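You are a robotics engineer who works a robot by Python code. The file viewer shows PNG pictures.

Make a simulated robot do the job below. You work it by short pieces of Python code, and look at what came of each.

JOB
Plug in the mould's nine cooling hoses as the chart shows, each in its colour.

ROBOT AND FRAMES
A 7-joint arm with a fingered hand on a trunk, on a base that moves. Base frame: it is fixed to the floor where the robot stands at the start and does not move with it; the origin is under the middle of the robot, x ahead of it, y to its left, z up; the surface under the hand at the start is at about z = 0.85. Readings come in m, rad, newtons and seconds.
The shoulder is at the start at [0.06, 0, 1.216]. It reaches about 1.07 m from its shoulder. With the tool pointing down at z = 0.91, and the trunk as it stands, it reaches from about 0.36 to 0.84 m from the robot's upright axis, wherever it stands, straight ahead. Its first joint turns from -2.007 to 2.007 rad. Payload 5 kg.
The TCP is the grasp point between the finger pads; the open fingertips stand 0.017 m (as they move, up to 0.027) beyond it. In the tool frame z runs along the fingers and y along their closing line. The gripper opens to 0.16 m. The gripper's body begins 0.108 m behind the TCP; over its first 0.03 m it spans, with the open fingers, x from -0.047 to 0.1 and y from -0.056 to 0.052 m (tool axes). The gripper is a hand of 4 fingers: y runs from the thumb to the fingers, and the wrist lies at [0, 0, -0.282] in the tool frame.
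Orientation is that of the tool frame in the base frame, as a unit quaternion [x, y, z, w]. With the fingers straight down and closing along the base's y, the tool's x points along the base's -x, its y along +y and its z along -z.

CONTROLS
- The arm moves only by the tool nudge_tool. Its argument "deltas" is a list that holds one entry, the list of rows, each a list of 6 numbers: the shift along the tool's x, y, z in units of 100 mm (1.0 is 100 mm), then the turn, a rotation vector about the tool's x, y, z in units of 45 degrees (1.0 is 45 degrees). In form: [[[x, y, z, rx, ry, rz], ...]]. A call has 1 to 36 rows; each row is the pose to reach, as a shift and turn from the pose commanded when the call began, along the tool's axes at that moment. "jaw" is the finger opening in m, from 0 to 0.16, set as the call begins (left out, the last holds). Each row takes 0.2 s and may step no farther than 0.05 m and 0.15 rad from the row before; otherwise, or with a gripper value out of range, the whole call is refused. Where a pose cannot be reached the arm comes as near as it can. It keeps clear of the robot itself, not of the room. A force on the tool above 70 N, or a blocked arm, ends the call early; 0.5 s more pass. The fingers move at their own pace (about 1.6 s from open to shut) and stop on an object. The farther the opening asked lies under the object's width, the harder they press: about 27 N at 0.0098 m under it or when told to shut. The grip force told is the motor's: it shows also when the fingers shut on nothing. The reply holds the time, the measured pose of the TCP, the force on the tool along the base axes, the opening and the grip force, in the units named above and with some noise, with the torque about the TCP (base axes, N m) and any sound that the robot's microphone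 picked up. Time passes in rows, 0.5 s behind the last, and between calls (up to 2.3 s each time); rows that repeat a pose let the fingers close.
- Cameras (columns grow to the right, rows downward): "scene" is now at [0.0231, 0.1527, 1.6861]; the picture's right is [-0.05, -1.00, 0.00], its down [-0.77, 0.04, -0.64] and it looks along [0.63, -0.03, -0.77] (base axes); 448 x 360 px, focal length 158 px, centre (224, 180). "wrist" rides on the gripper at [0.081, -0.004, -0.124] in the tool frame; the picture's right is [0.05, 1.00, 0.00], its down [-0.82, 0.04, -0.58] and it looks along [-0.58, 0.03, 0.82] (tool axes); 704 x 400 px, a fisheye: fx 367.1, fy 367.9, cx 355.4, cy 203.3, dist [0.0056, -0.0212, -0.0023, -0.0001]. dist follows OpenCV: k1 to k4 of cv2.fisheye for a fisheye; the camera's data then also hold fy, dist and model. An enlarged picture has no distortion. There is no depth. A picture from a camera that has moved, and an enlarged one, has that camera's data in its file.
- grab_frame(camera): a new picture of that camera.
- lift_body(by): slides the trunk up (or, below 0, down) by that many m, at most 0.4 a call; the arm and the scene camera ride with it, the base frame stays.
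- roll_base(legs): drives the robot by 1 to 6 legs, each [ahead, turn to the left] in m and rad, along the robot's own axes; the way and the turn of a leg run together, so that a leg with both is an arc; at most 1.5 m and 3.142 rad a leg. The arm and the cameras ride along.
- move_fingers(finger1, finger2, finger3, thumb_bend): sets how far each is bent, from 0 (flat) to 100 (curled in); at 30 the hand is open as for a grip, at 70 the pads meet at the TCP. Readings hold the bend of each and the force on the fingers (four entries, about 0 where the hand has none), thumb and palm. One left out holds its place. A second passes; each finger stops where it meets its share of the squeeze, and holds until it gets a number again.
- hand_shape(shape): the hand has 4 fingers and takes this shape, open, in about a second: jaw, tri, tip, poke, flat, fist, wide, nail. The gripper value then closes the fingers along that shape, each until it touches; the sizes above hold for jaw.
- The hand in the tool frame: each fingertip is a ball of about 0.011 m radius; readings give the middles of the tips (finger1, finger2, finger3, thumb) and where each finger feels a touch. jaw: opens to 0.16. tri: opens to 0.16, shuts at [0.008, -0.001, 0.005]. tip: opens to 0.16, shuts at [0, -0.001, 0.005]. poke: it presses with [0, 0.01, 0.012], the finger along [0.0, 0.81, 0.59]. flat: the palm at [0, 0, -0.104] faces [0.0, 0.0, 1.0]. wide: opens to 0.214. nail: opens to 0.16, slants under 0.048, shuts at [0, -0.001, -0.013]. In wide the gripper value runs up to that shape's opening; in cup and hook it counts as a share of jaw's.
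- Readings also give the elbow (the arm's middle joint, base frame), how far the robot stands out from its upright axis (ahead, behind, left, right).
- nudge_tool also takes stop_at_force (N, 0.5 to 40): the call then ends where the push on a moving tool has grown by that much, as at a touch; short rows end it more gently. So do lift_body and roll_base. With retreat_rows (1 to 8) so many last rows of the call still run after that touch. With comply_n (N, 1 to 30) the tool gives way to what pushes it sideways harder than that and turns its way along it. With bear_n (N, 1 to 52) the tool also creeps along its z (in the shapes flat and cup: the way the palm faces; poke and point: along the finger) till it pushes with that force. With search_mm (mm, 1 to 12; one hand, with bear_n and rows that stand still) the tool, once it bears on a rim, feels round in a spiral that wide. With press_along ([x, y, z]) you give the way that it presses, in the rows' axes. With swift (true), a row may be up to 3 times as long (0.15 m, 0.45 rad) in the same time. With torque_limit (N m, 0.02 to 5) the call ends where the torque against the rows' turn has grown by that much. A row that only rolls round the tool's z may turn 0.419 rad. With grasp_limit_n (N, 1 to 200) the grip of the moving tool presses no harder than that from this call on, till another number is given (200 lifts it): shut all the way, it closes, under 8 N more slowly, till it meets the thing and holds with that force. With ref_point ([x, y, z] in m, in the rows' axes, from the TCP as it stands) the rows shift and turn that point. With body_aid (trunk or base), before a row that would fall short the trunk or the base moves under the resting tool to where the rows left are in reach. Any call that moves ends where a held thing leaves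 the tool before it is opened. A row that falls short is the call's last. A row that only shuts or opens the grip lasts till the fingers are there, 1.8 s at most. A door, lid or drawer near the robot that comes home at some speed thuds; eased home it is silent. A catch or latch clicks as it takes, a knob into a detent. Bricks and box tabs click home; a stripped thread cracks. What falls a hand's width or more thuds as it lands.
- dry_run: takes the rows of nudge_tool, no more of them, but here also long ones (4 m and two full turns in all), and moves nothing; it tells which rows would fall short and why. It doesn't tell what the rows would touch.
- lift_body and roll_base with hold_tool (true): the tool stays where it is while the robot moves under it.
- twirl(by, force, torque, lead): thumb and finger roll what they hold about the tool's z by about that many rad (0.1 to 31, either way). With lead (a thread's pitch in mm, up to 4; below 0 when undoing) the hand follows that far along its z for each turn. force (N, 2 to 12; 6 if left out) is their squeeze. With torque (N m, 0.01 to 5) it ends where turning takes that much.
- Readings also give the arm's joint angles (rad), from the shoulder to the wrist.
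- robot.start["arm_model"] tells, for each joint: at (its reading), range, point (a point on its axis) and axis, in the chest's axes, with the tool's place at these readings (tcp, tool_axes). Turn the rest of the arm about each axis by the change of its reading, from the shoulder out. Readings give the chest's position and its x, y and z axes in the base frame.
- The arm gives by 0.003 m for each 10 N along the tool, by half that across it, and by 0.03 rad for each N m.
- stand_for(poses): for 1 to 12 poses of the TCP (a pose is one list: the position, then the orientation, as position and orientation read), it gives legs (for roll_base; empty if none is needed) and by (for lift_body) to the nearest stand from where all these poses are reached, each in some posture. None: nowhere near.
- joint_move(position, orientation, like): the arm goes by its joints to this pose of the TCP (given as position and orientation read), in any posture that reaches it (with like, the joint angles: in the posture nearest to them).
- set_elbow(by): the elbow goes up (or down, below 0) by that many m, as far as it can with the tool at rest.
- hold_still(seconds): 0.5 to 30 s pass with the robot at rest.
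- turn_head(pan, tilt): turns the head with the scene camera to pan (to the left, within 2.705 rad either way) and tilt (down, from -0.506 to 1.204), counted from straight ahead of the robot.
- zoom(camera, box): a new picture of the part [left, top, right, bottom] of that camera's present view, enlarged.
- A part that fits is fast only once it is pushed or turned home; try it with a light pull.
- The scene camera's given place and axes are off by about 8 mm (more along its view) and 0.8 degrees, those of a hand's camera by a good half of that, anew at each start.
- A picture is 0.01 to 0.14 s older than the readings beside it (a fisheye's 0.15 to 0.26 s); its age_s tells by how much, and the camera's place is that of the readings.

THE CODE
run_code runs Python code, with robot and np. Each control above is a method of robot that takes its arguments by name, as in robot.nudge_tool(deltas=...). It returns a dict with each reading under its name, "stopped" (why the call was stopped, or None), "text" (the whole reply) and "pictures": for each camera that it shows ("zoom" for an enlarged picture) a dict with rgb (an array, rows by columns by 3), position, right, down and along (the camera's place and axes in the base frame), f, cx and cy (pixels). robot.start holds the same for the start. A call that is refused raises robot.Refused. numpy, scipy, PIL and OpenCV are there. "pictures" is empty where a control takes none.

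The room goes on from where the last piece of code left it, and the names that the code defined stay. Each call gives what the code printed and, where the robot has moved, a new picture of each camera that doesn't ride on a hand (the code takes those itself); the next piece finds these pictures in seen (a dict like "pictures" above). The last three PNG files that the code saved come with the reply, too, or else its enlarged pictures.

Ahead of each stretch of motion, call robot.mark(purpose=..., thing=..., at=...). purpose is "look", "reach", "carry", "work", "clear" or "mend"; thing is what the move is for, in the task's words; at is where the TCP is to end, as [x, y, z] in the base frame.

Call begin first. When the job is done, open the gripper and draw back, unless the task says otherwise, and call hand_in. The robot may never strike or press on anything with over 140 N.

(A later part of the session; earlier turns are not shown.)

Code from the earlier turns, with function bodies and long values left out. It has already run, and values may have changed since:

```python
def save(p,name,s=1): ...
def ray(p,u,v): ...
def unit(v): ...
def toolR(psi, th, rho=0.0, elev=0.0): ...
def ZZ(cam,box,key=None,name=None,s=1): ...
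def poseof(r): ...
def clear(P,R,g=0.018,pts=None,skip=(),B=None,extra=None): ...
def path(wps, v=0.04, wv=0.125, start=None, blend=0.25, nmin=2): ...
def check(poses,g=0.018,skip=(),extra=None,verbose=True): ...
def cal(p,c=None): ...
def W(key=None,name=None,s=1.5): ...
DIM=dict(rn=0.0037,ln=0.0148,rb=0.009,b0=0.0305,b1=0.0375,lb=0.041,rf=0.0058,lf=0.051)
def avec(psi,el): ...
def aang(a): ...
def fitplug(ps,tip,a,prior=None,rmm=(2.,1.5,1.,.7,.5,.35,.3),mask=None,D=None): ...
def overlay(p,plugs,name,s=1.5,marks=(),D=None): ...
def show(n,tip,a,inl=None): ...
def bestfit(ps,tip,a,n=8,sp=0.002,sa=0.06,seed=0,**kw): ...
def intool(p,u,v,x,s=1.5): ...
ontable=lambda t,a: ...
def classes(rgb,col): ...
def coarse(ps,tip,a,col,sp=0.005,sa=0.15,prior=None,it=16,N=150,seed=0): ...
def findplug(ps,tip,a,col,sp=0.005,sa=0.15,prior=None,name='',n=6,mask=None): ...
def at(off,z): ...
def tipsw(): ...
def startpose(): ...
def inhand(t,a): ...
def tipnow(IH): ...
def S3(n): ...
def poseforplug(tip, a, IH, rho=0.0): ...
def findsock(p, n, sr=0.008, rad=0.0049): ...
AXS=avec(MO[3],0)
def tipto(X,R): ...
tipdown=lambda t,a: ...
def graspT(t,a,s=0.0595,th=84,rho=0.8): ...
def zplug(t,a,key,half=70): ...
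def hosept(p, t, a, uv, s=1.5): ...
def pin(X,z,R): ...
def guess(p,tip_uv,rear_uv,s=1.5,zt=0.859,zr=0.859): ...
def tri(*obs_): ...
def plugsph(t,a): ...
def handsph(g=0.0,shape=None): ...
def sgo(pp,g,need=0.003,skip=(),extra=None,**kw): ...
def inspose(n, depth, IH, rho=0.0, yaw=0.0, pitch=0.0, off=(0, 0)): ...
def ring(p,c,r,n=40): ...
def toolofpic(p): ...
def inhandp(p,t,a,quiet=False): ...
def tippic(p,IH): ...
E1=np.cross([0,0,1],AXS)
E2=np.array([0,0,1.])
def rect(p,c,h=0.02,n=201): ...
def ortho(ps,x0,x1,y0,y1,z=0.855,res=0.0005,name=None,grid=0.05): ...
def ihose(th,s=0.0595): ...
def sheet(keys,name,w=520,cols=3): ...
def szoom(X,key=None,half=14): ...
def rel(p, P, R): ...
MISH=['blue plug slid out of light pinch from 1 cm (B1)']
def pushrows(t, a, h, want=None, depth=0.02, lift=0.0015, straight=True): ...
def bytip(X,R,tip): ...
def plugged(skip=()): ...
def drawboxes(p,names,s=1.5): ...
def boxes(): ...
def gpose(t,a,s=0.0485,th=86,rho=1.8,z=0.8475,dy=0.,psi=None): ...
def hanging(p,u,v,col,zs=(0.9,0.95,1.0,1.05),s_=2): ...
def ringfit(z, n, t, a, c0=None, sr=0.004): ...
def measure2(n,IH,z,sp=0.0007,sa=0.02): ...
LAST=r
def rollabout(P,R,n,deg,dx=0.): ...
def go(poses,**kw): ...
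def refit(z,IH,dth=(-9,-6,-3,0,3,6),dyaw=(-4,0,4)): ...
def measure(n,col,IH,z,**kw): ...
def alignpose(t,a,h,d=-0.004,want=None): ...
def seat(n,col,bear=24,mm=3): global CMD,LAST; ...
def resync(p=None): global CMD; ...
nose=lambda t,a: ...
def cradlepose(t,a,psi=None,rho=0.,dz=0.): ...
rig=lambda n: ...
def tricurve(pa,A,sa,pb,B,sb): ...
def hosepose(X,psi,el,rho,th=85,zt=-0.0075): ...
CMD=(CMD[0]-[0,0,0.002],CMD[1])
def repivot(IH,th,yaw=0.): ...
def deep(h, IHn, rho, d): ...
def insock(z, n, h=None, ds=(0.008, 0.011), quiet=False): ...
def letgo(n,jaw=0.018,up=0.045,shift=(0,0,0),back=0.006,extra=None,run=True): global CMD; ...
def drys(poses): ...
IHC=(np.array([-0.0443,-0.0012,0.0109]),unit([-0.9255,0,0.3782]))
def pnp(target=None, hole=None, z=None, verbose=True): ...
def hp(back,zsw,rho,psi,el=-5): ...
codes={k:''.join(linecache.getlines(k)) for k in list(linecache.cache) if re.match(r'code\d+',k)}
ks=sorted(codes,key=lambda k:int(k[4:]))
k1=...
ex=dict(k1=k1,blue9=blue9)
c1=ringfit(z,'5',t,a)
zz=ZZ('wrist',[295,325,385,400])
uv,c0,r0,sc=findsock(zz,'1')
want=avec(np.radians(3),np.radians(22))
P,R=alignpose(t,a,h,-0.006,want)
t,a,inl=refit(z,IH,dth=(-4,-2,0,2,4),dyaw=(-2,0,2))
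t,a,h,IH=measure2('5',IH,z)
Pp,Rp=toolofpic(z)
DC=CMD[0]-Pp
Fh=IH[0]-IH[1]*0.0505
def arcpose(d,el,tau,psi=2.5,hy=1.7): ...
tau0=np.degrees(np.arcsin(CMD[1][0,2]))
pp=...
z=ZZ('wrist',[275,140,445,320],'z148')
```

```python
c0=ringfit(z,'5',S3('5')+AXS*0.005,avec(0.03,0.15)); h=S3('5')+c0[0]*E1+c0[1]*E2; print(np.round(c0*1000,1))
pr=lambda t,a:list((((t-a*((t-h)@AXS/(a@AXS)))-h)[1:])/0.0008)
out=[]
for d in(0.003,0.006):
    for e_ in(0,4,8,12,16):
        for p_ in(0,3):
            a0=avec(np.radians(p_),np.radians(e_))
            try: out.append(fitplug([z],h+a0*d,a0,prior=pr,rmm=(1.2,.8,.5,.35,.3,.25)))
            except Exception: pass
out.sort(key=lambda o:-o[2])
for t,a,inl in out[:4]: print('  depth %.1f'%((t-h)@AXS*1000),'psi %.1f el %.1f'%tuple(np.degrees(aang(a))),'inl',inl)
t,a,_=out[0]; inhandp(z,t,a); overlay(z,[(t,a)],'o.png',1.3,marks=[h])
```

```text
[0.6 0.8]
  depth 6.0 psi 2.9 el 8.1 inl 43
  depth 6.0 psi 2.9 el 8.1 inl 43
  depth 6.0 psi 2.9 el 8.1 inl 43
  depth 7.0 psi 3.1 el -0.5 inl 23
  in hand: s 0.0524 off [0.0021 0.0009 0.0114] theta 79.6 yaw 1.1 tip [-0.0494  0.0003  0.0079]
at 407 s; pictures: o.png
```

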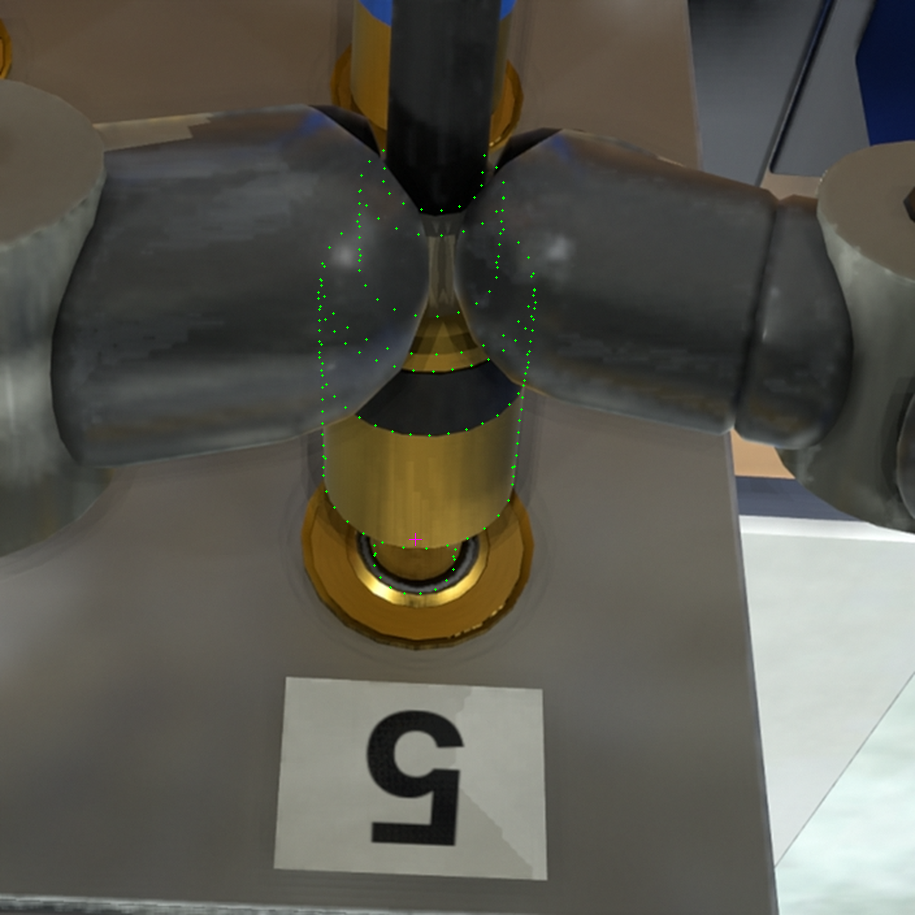

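```python
hc=S3('5')+np.array([0.0033,-0.0019,0.0])
def sockpose(hc,d,psi,el,tau,hy,s=0.0505,zt=-0.0095,rho=0.):
    a_=avec(np.radians(psi),np.radians(el)); tip=hc+a_*d; R=toolR(hy,90-tau,rho)
    return tip-a_*s-R@np.array([0,-0.0015,zt]),R
P1,R1=sockpose(hc,0.006,2.9,8.1,19,1.7,0.0515,-0.0016); P2,R2=sockpose(hc,0.006,2.9,8.5,23,2.5,0.0500,-0.0098)
print(P1-CMD[0],P2-CMD[0])
pp=[(P1,R1),(P1,R1),((P1+P2)/2-AXS*0.0005,toolR(2,69,0)),(P2,R2)]
robot.mark(purpose='mend',thing='black plug in socket 5: take it deeper',at=[float(x) for x in P2])
r=sgo(pp,0.012,0.001,extra=ex,exact=True,jaw=0.010); tipsw()
z=ZZ('wrist',[275,140,445,320],'z149'); ZLAST=z
def insock2(z,n,ds=(0.004,0.007),els=(0,5,10),ps=(0,3)):
    c0=ringfit(z,n,S3(n)+AXS*0.006,avec(0.03,0.08)); h=S3(n)+c0[0]*E1+c0[1]*E2
    pr=lambda t,a:list((((t-a*((t-h)@AXS/(a@AXS)))-h)[1:])/0.0008); out=[]
    for d in ds:
        for e_ in els:
            for p_ in ps:
                a0=avec(np.radians(p_),np.radians(e_))
                try: out.append(fitplug([z],h+a0*d,a0,prior=pr,rmm=(1.2,.8,.5,.35,.3,.25)))
                except Exception: pass
    out.sort(key=lambda o:-o[2]); print('  hole off',np.round(c0*1000,1))
    for t,a,inl in out[:3]: print('  depth %.1f'%((t-h)@AXS*1000),'psi %.1f el %.1f'%tuple(np.degrees(aang(a))),'inl',inl)
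    t,a,_=out[0]; inhandp(z,t,a); overlay(z,[(t,a)],'o.png',1,marks=[h]); return t,a,h
t,a,h=insock2(z,'5')
```

```text
[-0.0021  0.0009 -0.0027] [ 0.0027  0.0012 -0.0103]
4 rows; ik err 0.0000 q [-0.46  0.81  0.09  1.47 -0.64  0.63 -0.89] 
  clear: [(0.0118, ('f3', 'postL'), 3), (0.0203, ('palm', 'top'), 0), (0.0231, ('f3', 'top'), 0), (0.0285, ('th', 'mould'), 3), (0.0313, ('palm', 'mould'), 0), (0.0333, ('f2', 'mould'), 3)]
t 408.7 pos [0.754, 0.5761, 0.9578] F [-8.5, 1.1, -0.7] T [0.03, -0.05, -0.03] gap 0.0121 gf 0.1 q [-0.464, 0.803, 0.087, 1.485, -0.639, 0.635, -0.88] stopped None
  > touch: [-, -, -, [-0.0071, -0.0101, -0.003]]
  > joints allow a turn about the tool's z of: [5.236, -2.269]
  err mm [-5.1  2.6 -0.7] deg 0.47
[[0.0293, 0.1229, -0.0132], [0.0002, 0.016, -0.0118], [-0.0303, 0.1223, -0.0131], [-0.0008, -0.0188, -0.0152]] [0.1, 0.0, 0.0, 0.1, 9.5, 0.0] z [0.959, 0.9687, 0.9818, 0.9721]
  hole off [-1.   0.8]
  depth 4.9 psi 1.7 el -0.7 inl 24
  depth 7.4 psi -0.7 el 4.3 inl 24
  depth -1.4 psi 3.3 el 7.3 inl 23
  in hand: s 0.0522 off [-0.0014 -0.0009 -0.0032] theta 66.6 yaw -0.6 tip [-0.0493 -0.0029  0.0045]
at 409 s; pictures: scene, o.png
```

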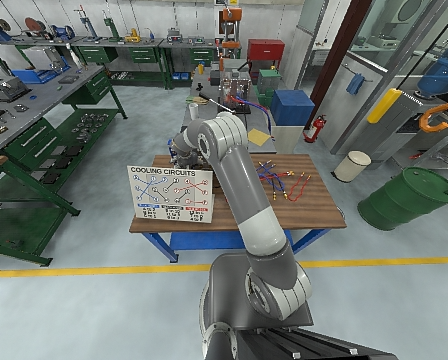

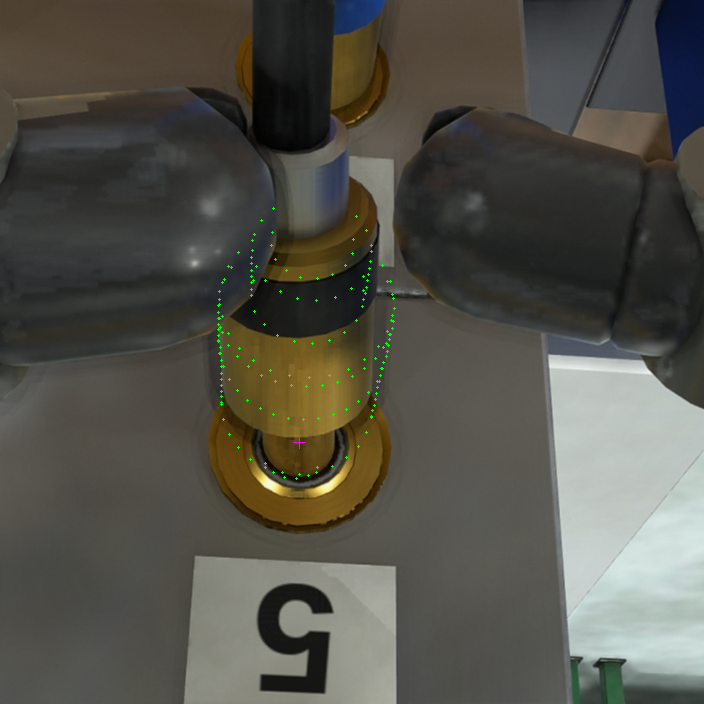

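```python
t,a,h=insock2(z,'5',ds=(0.003,0.005),els=(12,15,18,21),ps=(2,5))
```

```text
hole off [-1.   0.8]
  depth 3.8 psi 5.3 el 17.9 inl 75
  depth 3.8 psi 5.3 el 17.9 inl 75
  depth 3.8 psi 5.3 el 17.9 inl 75
  in hand: s 0.0500 off [ 0.0008 -0.0032  0.0111] theta 85.2 yaw 2.9 tip [-0.049  -0.0022  0.0023]
at 409 s; pictures: o.png
```

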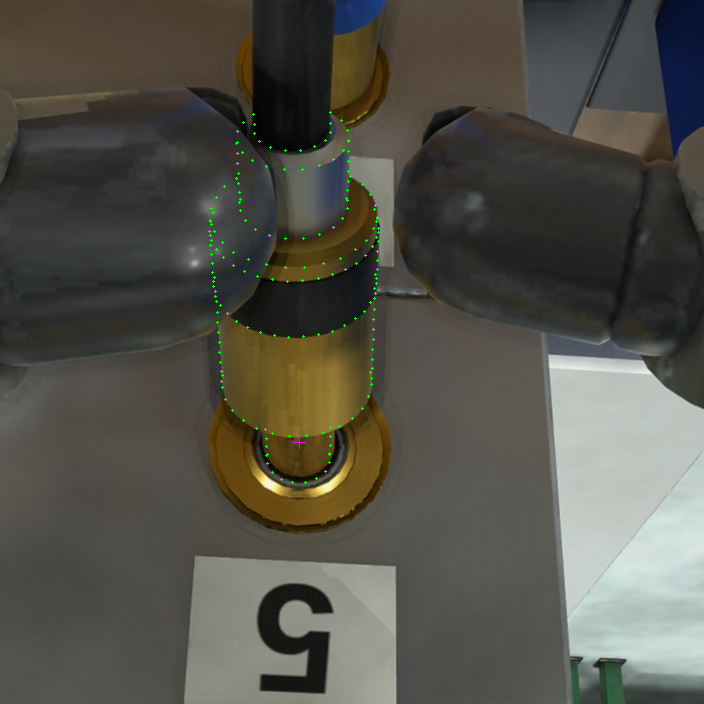

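```python
P0,R0=CMD; Fh=np.array([0.0008,-0.001,-0.002]); F0=P0+R0@Fh
def fp(dx,dy,dz,tau,hy=2.5):
    R=toolR(hy,90-tau,0); return F0+[dx,dy,dz]-R@Fh,R
pp=[fp(-0.0005,-0.0015,0,23),fp(-0.001,-0.002,0.0005,23),fp(-0.0012,-0.002,0.003,24.5),fp(-0.001,-0.002,0.007,26),fp(0.0,-0.002,0.011,27.5),fp(0.001,-0.002,0.0145,29),fp(0.0025,-0.002,0.016,29)]
robot.mark(purpose='work',thing='push black plug into socket 5',at=[float(x) for x in pp[-1][0]+AXS*0.006])
r=sgo(pp,0.004,0.001,extra=ex,exact=True,jaw=0.002); tipsw()
z=ZZ('wrist',[275,140,445,320],'z150'); ZLAST=z
t,a,h=insock2(z,'5',ds=(0.006,0.009),els=(-3,1,5,9),ps=(1,4))
```

```text
7 rows; ik err 0.0000 q [-0.54  0.76 -0.02  1.57 -0.69  0.49 -0.72] 
  clear: [(0.001, ('f3', 'postL'), 6), (0.0245, ('palm', 'top'), 0), (0.0277, ('th', 'mould'), 6), (0.0289, ('f3', 'top'), 0), (0.0302, ('f3', 'mould'), 0), (0.0316, ('f2', 'mould'), 6)]
t 410.6 pos [0.7566, 0.5723, 0.9706] F [-0.3, 0.2, 0.2] T [0.01, 0.01, 0.01] gap 0.0 gf 22.9 q [-0.538, 0.754, -0.005, 1.574, -0.684, 0.499, -0.731] stopped stopped in row 7: the held thing left the tool; the commanded pose is now the measured one
  > joints allow a turn about the tool's z of: [5.236, -2.443]
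  > stopped in row 7: the held thing left the tool; the commanded pose is now the measured one
  err mm [-5.1  0.8 -4. ] deg 0.80
[[0.0299, 0.107, -0.0013], [0.0, 0.0028, -0.0155], [-0.0297, 0.1011, 0.0011], [-0.0001, -0.0139, -0.015]] [0.0, 0.2, 0.0, 0.1, 0.0, 0.1] z [0.9578, 0.9843, 0.9839, 0.9838]
  hole off [0.6 0.4]
  depth 7.4 psi 0.7 el 8.1 inl 18
  depth 8.5 psi 4.8 el 8.3 inl 15
  depth 3.3 psi 4.6 el 7.9 inl 12
  in hand: s 0.0517 off [0.0051 0.005  0.0144] theta 69.7 yaw -1.7 tip [-0.0433  0.002   0.0193]
at 411 s; pictures: scene, o.png
```

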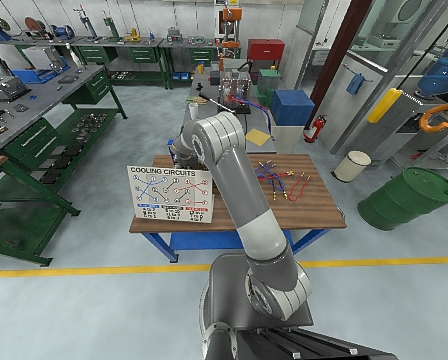

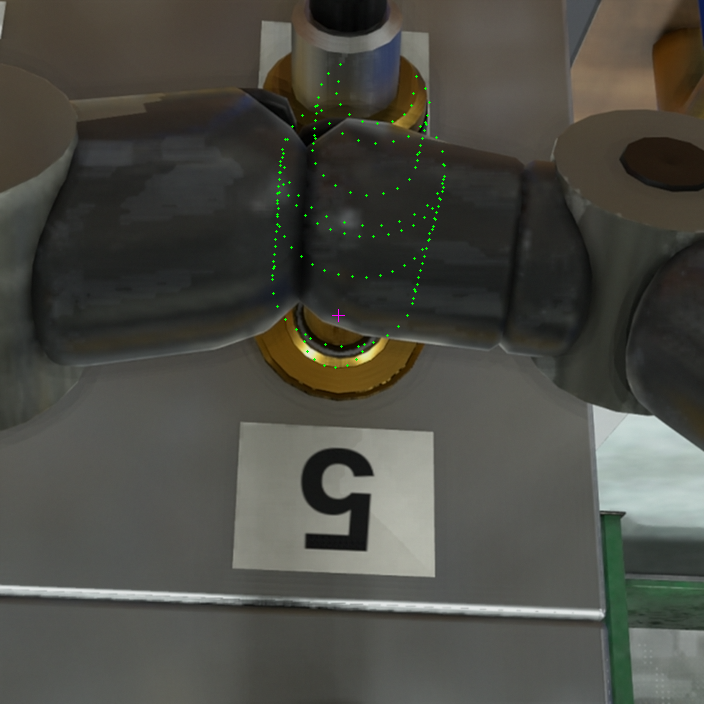

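```python
MISH.append('black plug slipped from the nails at the mouth of socket 5')
w=W('w151','a.png'); z=ZZ('wrist',[275,70,445,280],'z151','b.png'); s=szoom(S3('5')-AXS*0.04,'s151',18); save(s,'c.png',1.5)
```

```text
at 411 s; pictures: a.png, b.png, c.png
```

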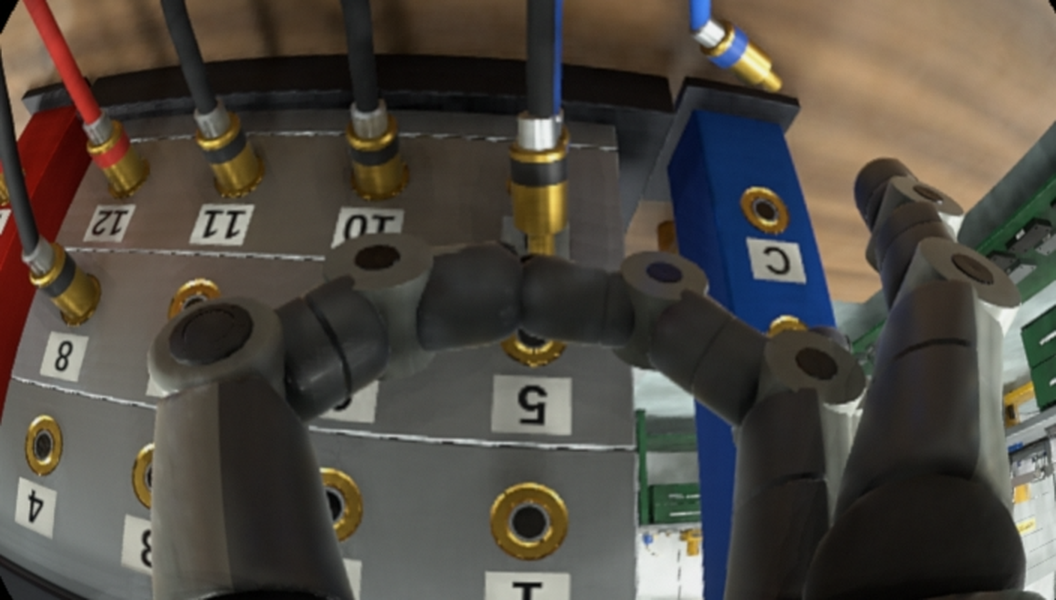

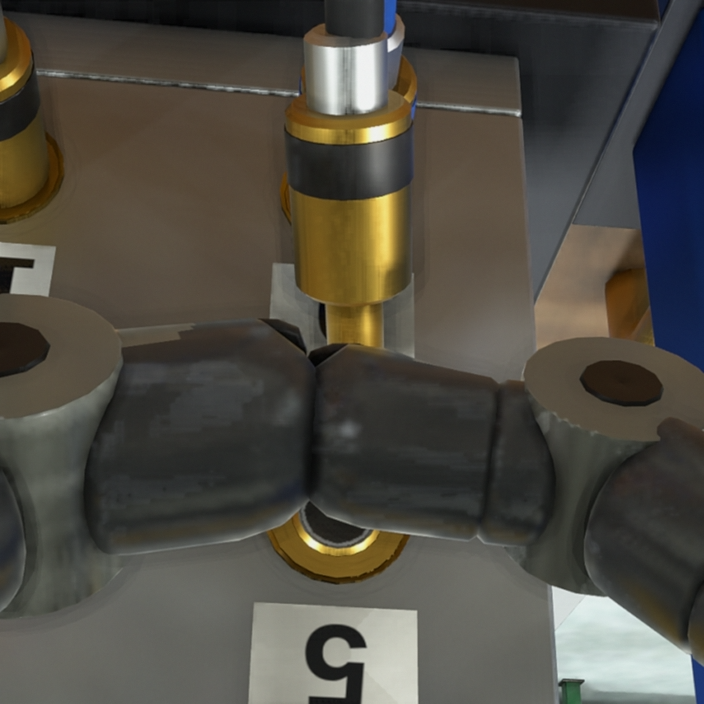

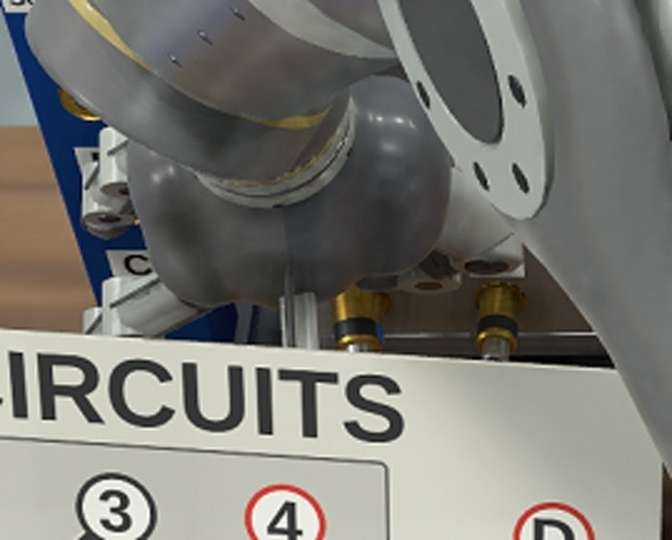

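```python
q=cal(w); res=[]
for el in(25,35,45):
    o,d=ray(q,541/1.5,262/1.5); tp=o+d*(0.793-o[0])/d[0]
    res.append(findplug([z],tp,avec(0,np.radians(el)),'black',0.005,0.12,name='el%d'%el))
t,a=res[1]; print('rear',t-a*0.052); overlay(z,res,'b.png',1)
z2=ZZ('wrist',[300,0,420,120],'z151b','c.png')
```

```text
el25 tip [0.7927 0.5784 0.9487] psi 8.9 el 29.5 inl (95, 616)
el35 tip [0.7927 0.5784 0.9487] psi 8.9 el 29.5 inl (99, 650)
el45 tip [0.7927 0.5783 0.9486] psi 8.8 el 29.4 inl (93, 682)
rear [0.748  0.5714 0.9231]
at 411 s; pictures: b.png, c.png
```

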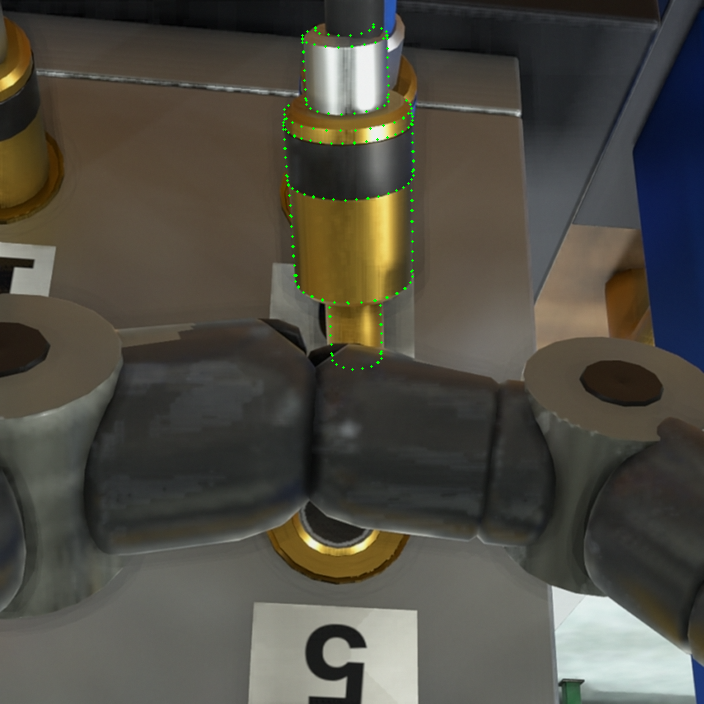

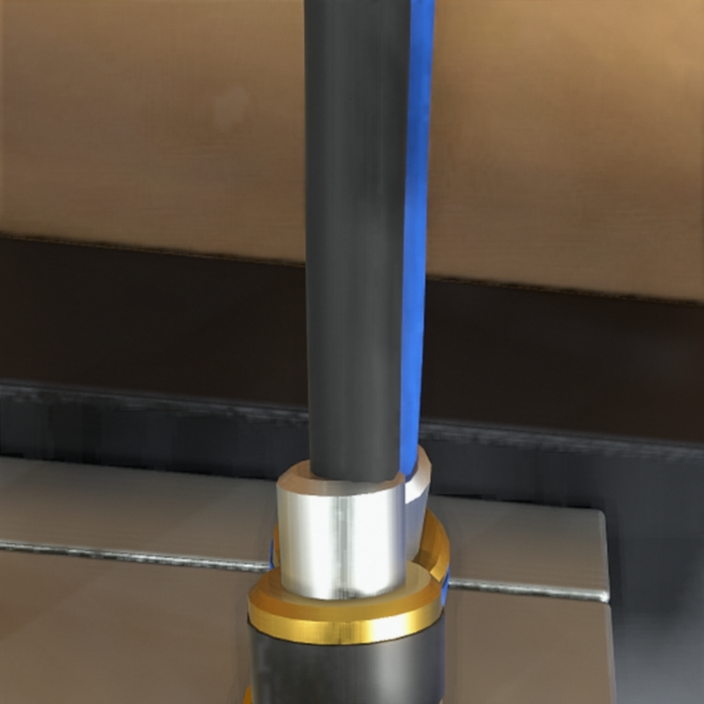

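```python
sheet(['w44_a','w45_a','w46_a','w47_a','w48_a','w49_a','z51','z54','z106','z108','z110','z113'],'sh.png',w=400,cols=4)
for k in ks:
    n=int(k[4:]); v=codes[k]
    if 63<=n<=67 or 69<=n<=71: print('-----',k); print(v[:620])
```

```text
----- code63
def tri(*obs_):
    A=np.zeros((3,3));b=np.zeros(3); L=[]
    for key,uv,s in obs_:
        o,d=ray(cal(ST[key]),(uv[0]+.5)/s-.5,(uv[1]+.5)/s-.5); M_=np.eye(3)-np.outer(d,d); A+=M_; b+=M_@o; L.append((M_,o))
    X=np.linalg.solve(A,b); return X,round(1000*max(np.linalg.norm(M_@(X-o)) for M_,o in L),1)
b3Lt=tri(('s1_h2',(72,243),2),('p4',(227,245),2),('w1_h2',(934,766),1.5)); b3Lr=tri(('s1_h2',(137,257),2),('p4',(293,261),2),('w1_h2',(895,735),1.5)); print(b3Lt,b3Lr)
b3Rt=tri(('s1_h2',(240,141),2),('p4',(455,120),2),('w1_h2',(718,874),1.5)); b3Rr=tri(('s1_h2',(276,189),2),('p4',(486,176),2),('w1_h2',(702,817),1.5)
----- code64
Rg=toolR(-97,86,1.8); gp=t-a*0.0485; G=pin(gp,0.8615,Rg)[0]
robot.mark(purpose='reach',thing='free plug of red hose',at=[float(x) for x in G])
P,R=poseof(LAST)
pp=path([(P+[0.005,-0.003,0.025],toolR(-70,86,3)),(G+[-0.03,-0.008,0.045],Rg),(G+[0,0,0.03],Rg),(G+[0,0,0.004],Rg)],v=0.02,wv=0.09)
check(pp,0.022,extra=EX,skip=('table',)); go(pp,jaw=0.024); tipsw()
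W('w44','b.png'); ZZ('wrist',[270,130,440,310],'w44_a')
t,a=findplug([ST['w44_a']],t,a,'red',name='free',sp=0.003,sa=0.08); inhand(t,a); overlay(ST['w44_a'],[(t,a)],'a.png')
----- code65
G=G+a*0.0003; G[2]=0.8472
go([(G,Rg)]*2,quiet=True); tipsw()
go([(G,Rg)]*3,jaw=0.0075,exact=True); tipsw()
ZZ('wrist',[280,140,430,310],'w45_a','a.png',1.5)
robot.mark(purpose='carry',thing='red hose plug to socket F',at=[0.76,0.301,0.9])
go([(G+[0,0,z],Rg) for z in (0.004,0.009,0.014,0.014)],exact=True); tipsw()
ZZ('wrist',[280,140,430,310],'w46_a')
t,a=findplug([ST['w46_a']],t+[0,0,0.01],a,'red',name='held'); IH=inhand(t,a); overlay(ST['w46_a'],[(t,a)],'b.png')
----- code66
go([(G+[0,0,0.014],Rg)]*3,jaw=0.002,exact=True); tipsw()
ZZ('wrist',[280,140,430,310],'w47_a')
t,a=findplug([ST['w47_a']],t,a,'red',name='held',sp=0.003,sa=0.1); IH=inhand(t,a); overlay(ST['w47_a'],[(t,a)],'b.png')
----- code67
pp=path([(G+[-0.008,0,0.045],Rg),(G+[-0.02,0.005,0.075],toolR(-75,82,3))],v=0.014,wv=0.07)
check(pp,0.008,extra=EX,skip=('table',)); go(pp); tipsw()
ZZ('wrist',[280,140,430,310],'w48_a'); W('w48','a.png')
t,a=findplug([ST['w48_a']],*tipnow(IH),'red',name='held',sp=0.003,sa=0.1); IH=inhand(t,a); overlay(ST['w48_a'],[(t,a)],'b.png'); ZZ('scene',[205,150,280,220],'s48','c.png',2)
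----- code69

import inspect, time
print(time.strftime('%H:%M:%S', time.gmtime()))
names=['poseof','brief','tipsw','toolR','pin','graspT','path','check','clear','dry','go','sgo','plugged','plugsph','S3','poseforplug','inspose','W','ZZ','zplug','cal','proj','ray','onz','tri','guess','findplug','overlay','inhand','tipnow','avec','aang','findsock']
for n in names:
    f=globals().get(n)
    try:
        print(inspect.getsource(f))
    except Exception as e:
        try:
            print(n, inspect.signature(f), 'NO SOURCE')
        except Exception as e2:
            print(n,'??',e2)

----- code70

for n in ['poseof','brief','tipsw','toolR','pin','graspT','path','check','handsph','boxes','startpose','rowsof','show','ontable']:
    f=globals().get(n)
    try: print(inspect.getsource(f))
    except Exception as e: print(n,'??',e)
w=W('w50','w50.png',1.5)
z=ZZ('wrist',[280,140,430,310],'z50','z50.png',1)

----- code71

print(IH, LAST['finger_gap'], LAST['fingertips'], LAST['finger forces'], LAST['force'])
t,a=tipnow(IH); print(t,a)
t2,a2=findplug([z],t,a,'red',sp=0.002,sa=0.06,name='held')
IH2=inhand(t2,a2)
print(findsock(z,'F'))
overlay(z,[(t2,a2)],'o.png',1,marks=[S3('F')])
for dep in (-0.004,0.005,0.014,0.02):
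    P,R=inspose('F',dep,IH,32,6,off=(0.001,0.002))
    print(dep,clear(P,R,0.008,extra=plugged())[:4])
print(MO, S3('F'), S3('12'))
at 411 s; pictures: sh.png
```

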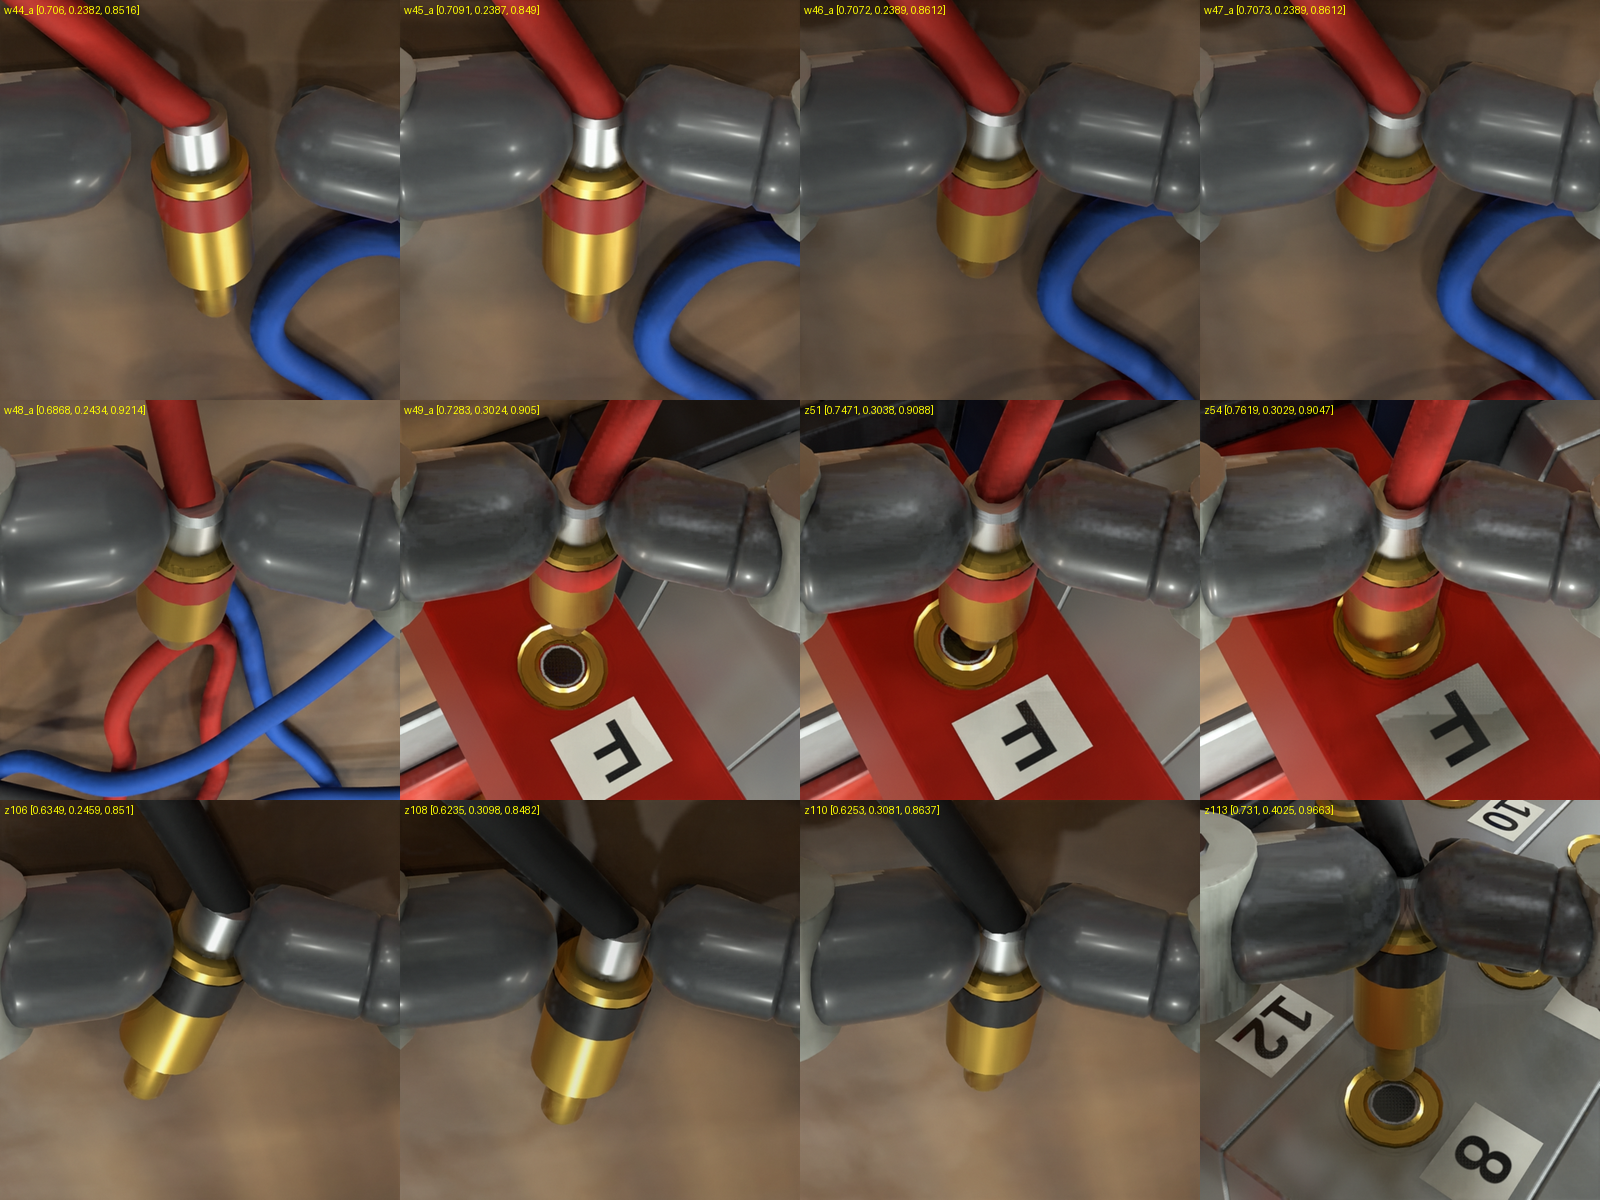

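```python
t,a=res[1]; ZLAST=z; X=t-a*0.0485; print(X)
exx=dict(plugged(skip=('9',)),k1=k1)
for tau in(20,24,27,30):
    for rho in(-4,0,4):
        R=toolR(6,90-tau,rho); P=X-R@np.array([0,-0.0015,-0.0115])
        print(tau,rho,np.round(P,4),clear(P,R,0.02,extra=dict(exx,p9=rig('9')))[:4])
R=toolR(6,64,0); P=X-R@np.array([0,-0.0015,-0.0115]); check([(P,R)],0.02,extra=exx)
```

```text
[0.751  0.5719 0.9248]
20 -4 [0.7548 0.573  0.9139] [(0.0044, 'th', 'p10'), (0.0076, 'f2', 'p9'), (0.0117, 'th', 'p9'), (0.0228, 'f3', 'postL')]
20 0 [0.7547 0.5738 0.914 ] [(0.0016, 'th', 'p10'), (0.0083, 'f2', 'p9'), (0.0112, 'th', 'p9'), (0.0226, 'f3', 'postL')]
20 4 [0.7547 0.5745 0.9141] [(-0.0009, 'th', 'p10'), (0.009, 'f2', 'p9'), (0.0106, 'th', 'p9'), (0.0223, 'f3', 'postL')]
24 -4 [0.7556 0.5731 0.9142] [(0.0044, 'th', 'p10'), (0.0076, 'f2', 'p9'), (0.0117, 'th', 'p9'), (0.0201, 'wr', 'chart')]
24 0 [0.7555 0.5738 0.9143] [(0.0016, 'th', 'p10'), (0.0083, 'f2', 'p9'), (0.0112, 'th', 'p9'), (0.0231, 'wr', 'chart')]
24 4 [0.7554 0.5746 0.9144] [(-0.0009, 'th', 'p10'), (0.009, 'f2', 'p9'), (0.0107, 'th', 'p9'), (0.0232, 'f3', 'postL')]
27 -4 [0.7561 0.5732 0.9145] [(0.0043, 'th', 'p10'), (0.0075, 'wr', 'chart'), (0.0077, 'f2', 'p9'), (0.0117, 'th', 'p9')]
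27 0 [0.756  0.5739 0.9146] [(0.0016, 'th', 'p10'), (0.0083, 'f2', 'p9'), (0.0104, 'wr', 'chart'), (0.0112, 'th', 'p9')]
27 4 [0.756  0.5746 0.9147] [(-0.0009, 'th', 'p10'), (0.009, 'f2', 'p9'), (0.0107, 'th', 'p9'), (0.0126, 'wr', 'chart')]
30 -4 [0.7566 0.5733 0.9148] [(-0.0051, 'wr', 'chart'), (0.0043, 'th', 'p10'), (0.0077, 'f2', 'p9'), (0.0117, 'th', 'p9')]
30 0 [0.7566 0.5739 0.9148] [(-0.0024, 'wr', 'chart'), (0.0016, 'th', 'p10'), (0.0084, 'f2', 'p9'), (0.0112, 'th', 'p9')]
30 4 [0.7565 0.5746 0.915 ] [(-0.0009, 'th', 'p10'), (-0.0003, 'wr', 'chart'), (0.009, 'f2', 'p9'), (0.0107, 'th', 'p9')]
1 rows; ik err 0.0000 q [-0.5   0.85  0.03  1.55 -0.68  0.44 -0.77] 
  clear: [(0.0016, ('th', 'p10'), 0), (0.011, ('fore', 'chart'), 0), (0.0146, ('wr', 'chart'), 0), (0.024, ('f3', 'postL'), 0), (0.0295, ('th', 'mould'), 0), (0.0385, ('f2', 'mould'), 0)]
at 411 s; pictures: none, as the robot has not moved
```

```python
R=toolR(6,66,-3); Pg=X-R@np.array([0,-0.0015,-0.0115])
Pp,Rp=toolofpic(z); print('pic',Pp,'read',LAST['position'])
DC=np.array([0.0015,-0.0003,0.0]); Pg=Pg+DC
robot.mark(purpose='mend',thing='black plug leaning under socket 5',at=[float(x) for x in Pg])
pp=path([(Pg+[-0.005,0,0.035],R),(Pg+[-0.004,0,0.013],R)],v=0.015); pp=[poseof(LAST)]+pp
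r=sgo(pp,0.022,0.002,skip=('p9',),extra=dict(k1=k1,r9=rig('9')),jaw=0.022); tipsw()
z=ZZ('wrist',[275,110,445,320],'z152'); ZLAST=z
t,a=findplug([z],t,a,'black',0.003,0.08,name='K2b'); inhandp(z,t,a); overlay(z,[(t,a)],'o.png',1)
```

```text
pic [0.7562 0.5725 0.9715] read [0.7566, 0.5723, 0.9706]
6 rows; ik err 0.0002 q [-0.51  0.85  0.04  1.51 -0.69  0.56 -0.85] 
  clear: [(0.0153, ('th', 'p10'), 5), (0.016, ('f3', 'postL'), 0), (0.0172, ('f2', 'r9'), 5), (0.0211, ('th', 'r9'), 5), (0.0264, ('fore', 'chart'), 5), (0.028, ('wr', 'chart'), 5)]
t 413.8 pos [0.7548, 0.5736, 0.929] F [-1.6, 0.6, 0.1] T [0.02, -0.02, 0.0] gap 0.0212 gf 0.1 q [-0.501, 0.845, 0.045, 1.506, -0.691, 0.562, -0.85] stopped None
  > joints allow a turn about the tool's z of: [5.236, -2.443]
  err mm [1.8 0.6 1.8] deg 0.09
[[0.0295, 0.1218, -0.0136], [-0.0007, 0.0213, -0.0117], [-0.0298, 0.1255, -0.0149], [-0.0002, -0.0239, -0.0146]] [0.0, 0.0, 0.1, 0.0, 0.0, 0.0] z [0.9232, 0.9389, 0.9483, 0.9436]
K2b tip [0.7936 0.5801 0.9431] psi 9.8 el 23.0 inl (107, 534)
  in hand: s 0.0438 off [0.0003 0.0024 0.0158] theta 89.2 yaw 2.1 tip [-0.0435  0.0025  0.0034]
at 414 s; pictures: scene, o.png
```

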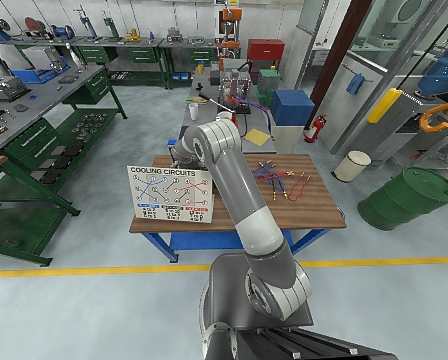

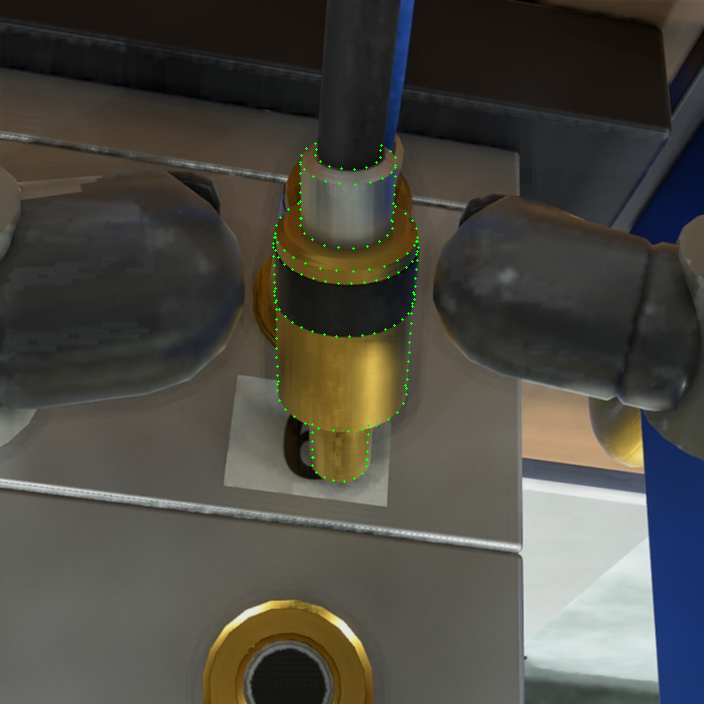

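```python
X=t-a*0.0488+np.array([0,0.0005,0]); R=toolR(7,66,-3); Pp,Rp=toolofpic(z)
Pg=CMD[0]+(X-R@np.array([0,-0.0015,-0.012])-Pp); print(Pg-CMD[0])
pp=[(CMD[0]+(Pg-CMD[0])*np.array([1,1,0.35]),R),(CMD[0]+(Pg-CMD[0])*np.array([1,1,0.8]),R),(Pg,R)]
r=sgo(pp,0.022,0.001,skip=('p9',),extra=dict(k1=k1,r9=rig('9')),exact=True); tipsw()
z=ZZ('wrist',[280,140,430,330],'z153'); ZLAST=z
t,a=findplug([z],t,a,'black',0.003,0.08,name='K2b'); inhandp(z,t,a); overlay(z,[(t,a)],'o.png',1)
```

```text
[ 0.001   0.0021 -0.0157]
3 rows; ik err 0.0001 q [-0.51  0.87  0.04  1.5  -0.7   0.53 -0.84] 
  clear: [(0.0022, ('th', 'p10'), 2), (0.0099, ('f2', 'r9'), 2), (0.0101, ('th', 'r9'), 2), (0.0144, ('fore', 'chart'), 2), (0.0181, ('wr', 'chart'), 2), (0.0277, ('f3', 'postL'), 0)]
t 414.8 pos [0.7561, 0.5758, 0.9137] F [-0.4, 0.0, 0.7] T [0.03, -0.03, -0.01] gap 0.0212 gf 0.2 q [-0.503, 0.873, 0.042, 1.496, -0.695, 0.536, -0.843] stopped None
  > joints allow a turn about the tool's z of: [5.236, -2.443]
  err mm [2.1 0.7 2.2] deg 0.17
[[0.0295, 0.1218, -0.0136], [-0.0007, 0.0213, -0.0117], [-0.0298, 0.1255, -0.0149], [-0.0002, -0.0239, -0.0146]] [0.0, 0.0, 0.0, 0.0, 0.0, 0.1] z [0.9077, 0.9235, 0.9329, 0.9283]
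K2b tip [0.7946 0.5791 0.943 ] psi 9.6 el 23.0 inl (107, 533)
  in hand: s 0.0484 off [-0.     -0.0008  0.0011] theta 89.1 yaw 1.3 tip [-0.0483 -0.0012 -0.0111]
at 415 s; pictures: scene, o.png
```

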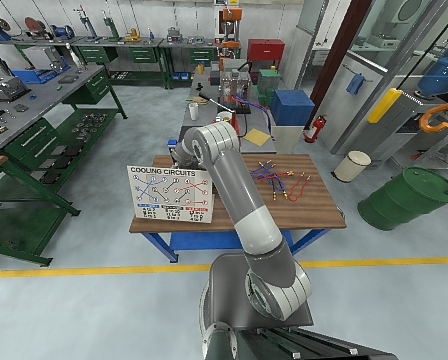

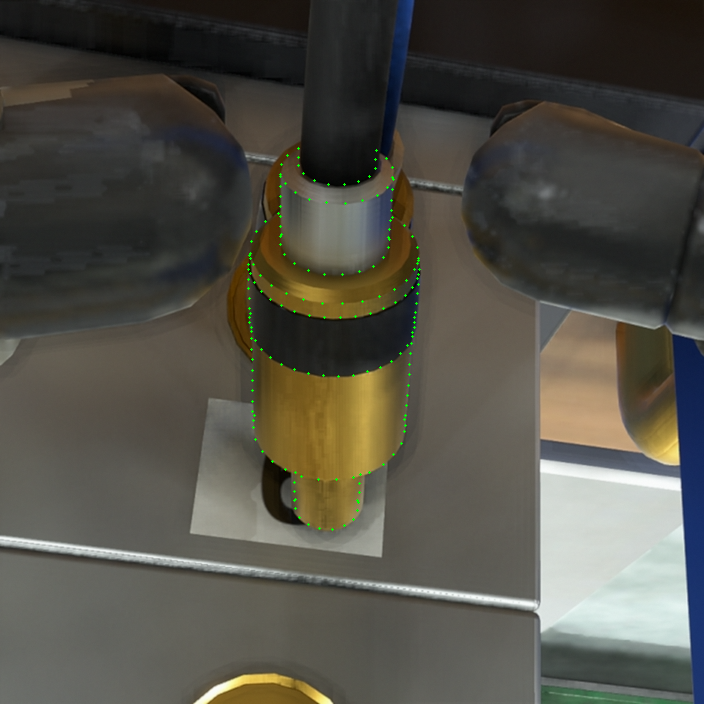

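```python
P0,R0=CMD; Pg=P0+[-0.0005,0,0]
r=go([(Pg,R0)]*3,jaw=0.0072,exact=True); tipsw()
if min(LAST['finger forces'][1],LAST['finger forces'][4])>1.5:
    robot.mark(purpose='carry',thing='black plug to socket 5',at=[float(x) for x in S3('5')-AXS*0.034])
    r=go([(Pg+[-0.002,0,0.004],R0),(Pg+[-0.007,0,0.009],R0),(Pg+[-0.012,0,0.015],R0),(Pg+[-0.015,0,0.02],R0)],exact=True); tipsw()
z=ZZ('wrist',[280,140,430,330],'z154'); ZLAST=z
t,a,inl=refit(z,repivot(IHC,78),dth=(-12,-8,-4,0,4,8,12),dyaw=(-3,0,3)); show('held',t,a,inl); IH=inhandp(z,t,a); overlay(z,[(t,a)],'o.png',1)
```

```text
t 417.3 pos [0.7556, 0.5755, 0.9134] F [-1.5, 0.4, 0.0] T [-0.02, 0.0, 0.04] gap 0.0082 gf 2.1 q [-0.503, 0.873, 0.042, 1.499, -0.695, 0.534, -0.841] stopped None
  > mean force: [-0.88, 0.37, 0.14]
  > touch: [-, [-0.0028, 0.0059, -0.0131], -, [-0.0011, -0.0066, -0.0128]]
  > joints allow a turn about the tool's z of: [5.236, -2.443]
  err mm [2.1 0.4 1.9] deg 0.17
[[0.0298, 0.1158, -0.0074], [0.0002, 0.013, -0.0122], [-0.0303, 0.1137, -0.0064], [-0.0004, -0.0178, -0.014]] [0.0, 3.1, 0.0, 0.1, 2.3, 0.0] z [0.9019, 0.9238, 0.9257, 0.9273]
t 418.6 pos [0.7398, 0.5745, 0.9333] F [-0.6, -0.2, -0.5] T [0.01, -0.01, 0.03] gap 0.0078 gf 2.3 q [-0.517, 0.812, 0.04, 1.557, -0.696, 0.541, -0.833] stopped None
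  > touch: [-, [-0.0025, 0.0042, -0.013], -, [-0.0002, -0.0068, -0.0133]]
  > joints allow a turn about the tool's z of: [5.236, -2.443]
  err mm [ 1.3 -0.6  1.8] deg 0.17
[[0.0302, 0.116, -0.008], [0.0002, 0.013, -0.0122], [-0.0302, 0.1139, -0.0058], [-0.0004, -0.0178, -0.014]] [0.0, 2.4, 0.0, 0.0, 2.2, 0.1] z [0.9222, 0.9437, 0.945, 0.9472]
held tip [0.7976 0.5799 0.9422] psi 5.8 el 13.4 inl 25
  in hand: s 0.0612 off [0.0032 0.0008 0.0171] theta 79.4 yaw -1.9 tip [-0.057  -0.0027  0.0154]
at 419 s; pictures: scene, o.png
```

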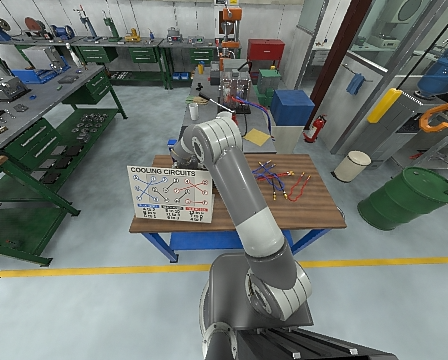

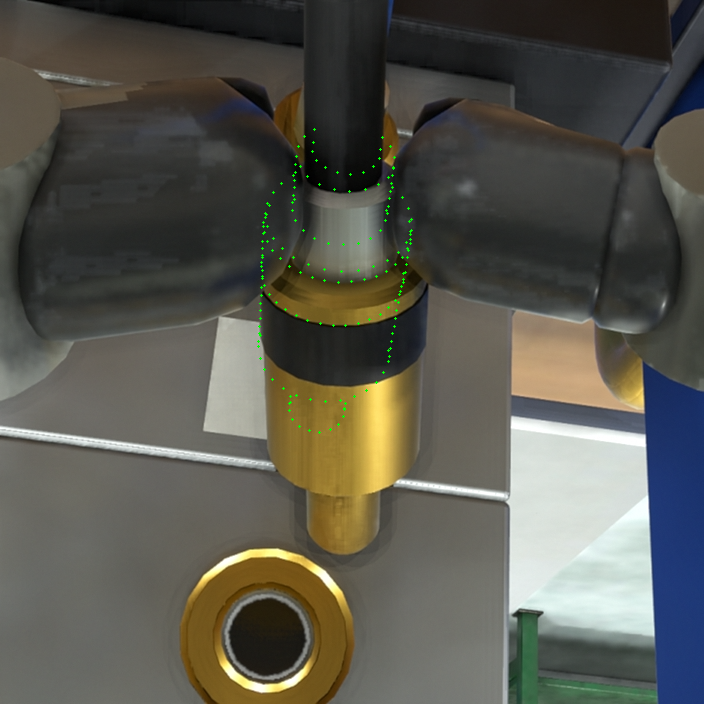

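```python
ih0=(np.array([-0.0495,-0.0005,-0.0145]),unit([-1,0.02,-0.03]))
t,a,inl=refit(z,ih0,dth=(-3,0,3),dyaw=(-2,0,2)); show('held',t,a,inl); IH=inhandp(z,t,a)
uv,c0,r0,sc=findsock(z,'5'); h=S3('5')+c0[0]*E1+c0[1]*E2; print(np.round(c0*1000,1),sc); overlay(z,[(t,a)],'o.png',1,marks=[h])
for tau in(9,11,13):
    R=toolR(1,90-tau,0); P=h+AXS*0.004-R@IH[0]; print(tau,np.round(np.degrees(aang(R@IH[1])),1),clear(P,R,0.005,extra=plugged())[:3])
```

```text
held tip [0.779  0.5825 0.9657] psi 11.7 el 26.8 inl 78
  in hand: s 0.0500 off [-0.0001  0.      0.0021] theta 93.1 yaw 2.8 tip [-0.05    0.001  -0.0136]
[0.1 1.8] 0.47798708
9 [ 3.9 12.1] [(0.0009, 'palm', 'top'), (0.0062, 'f3', 'postL'), (0.0095, 'f3', 'top')]
11 [ 3.9 14.1] [(0.0044, 'palm', 'top'), (0.0054, 'f3', 'postL'), (0.0129, 'f3', 'top')]
13 [ 3.9 16.1] [(0.0047, 'f3', 'postL'), (0.0079, 'palm', 'top'), (0.0163, 'f3', 'top')]
at 419 s; pictures: o.png
```

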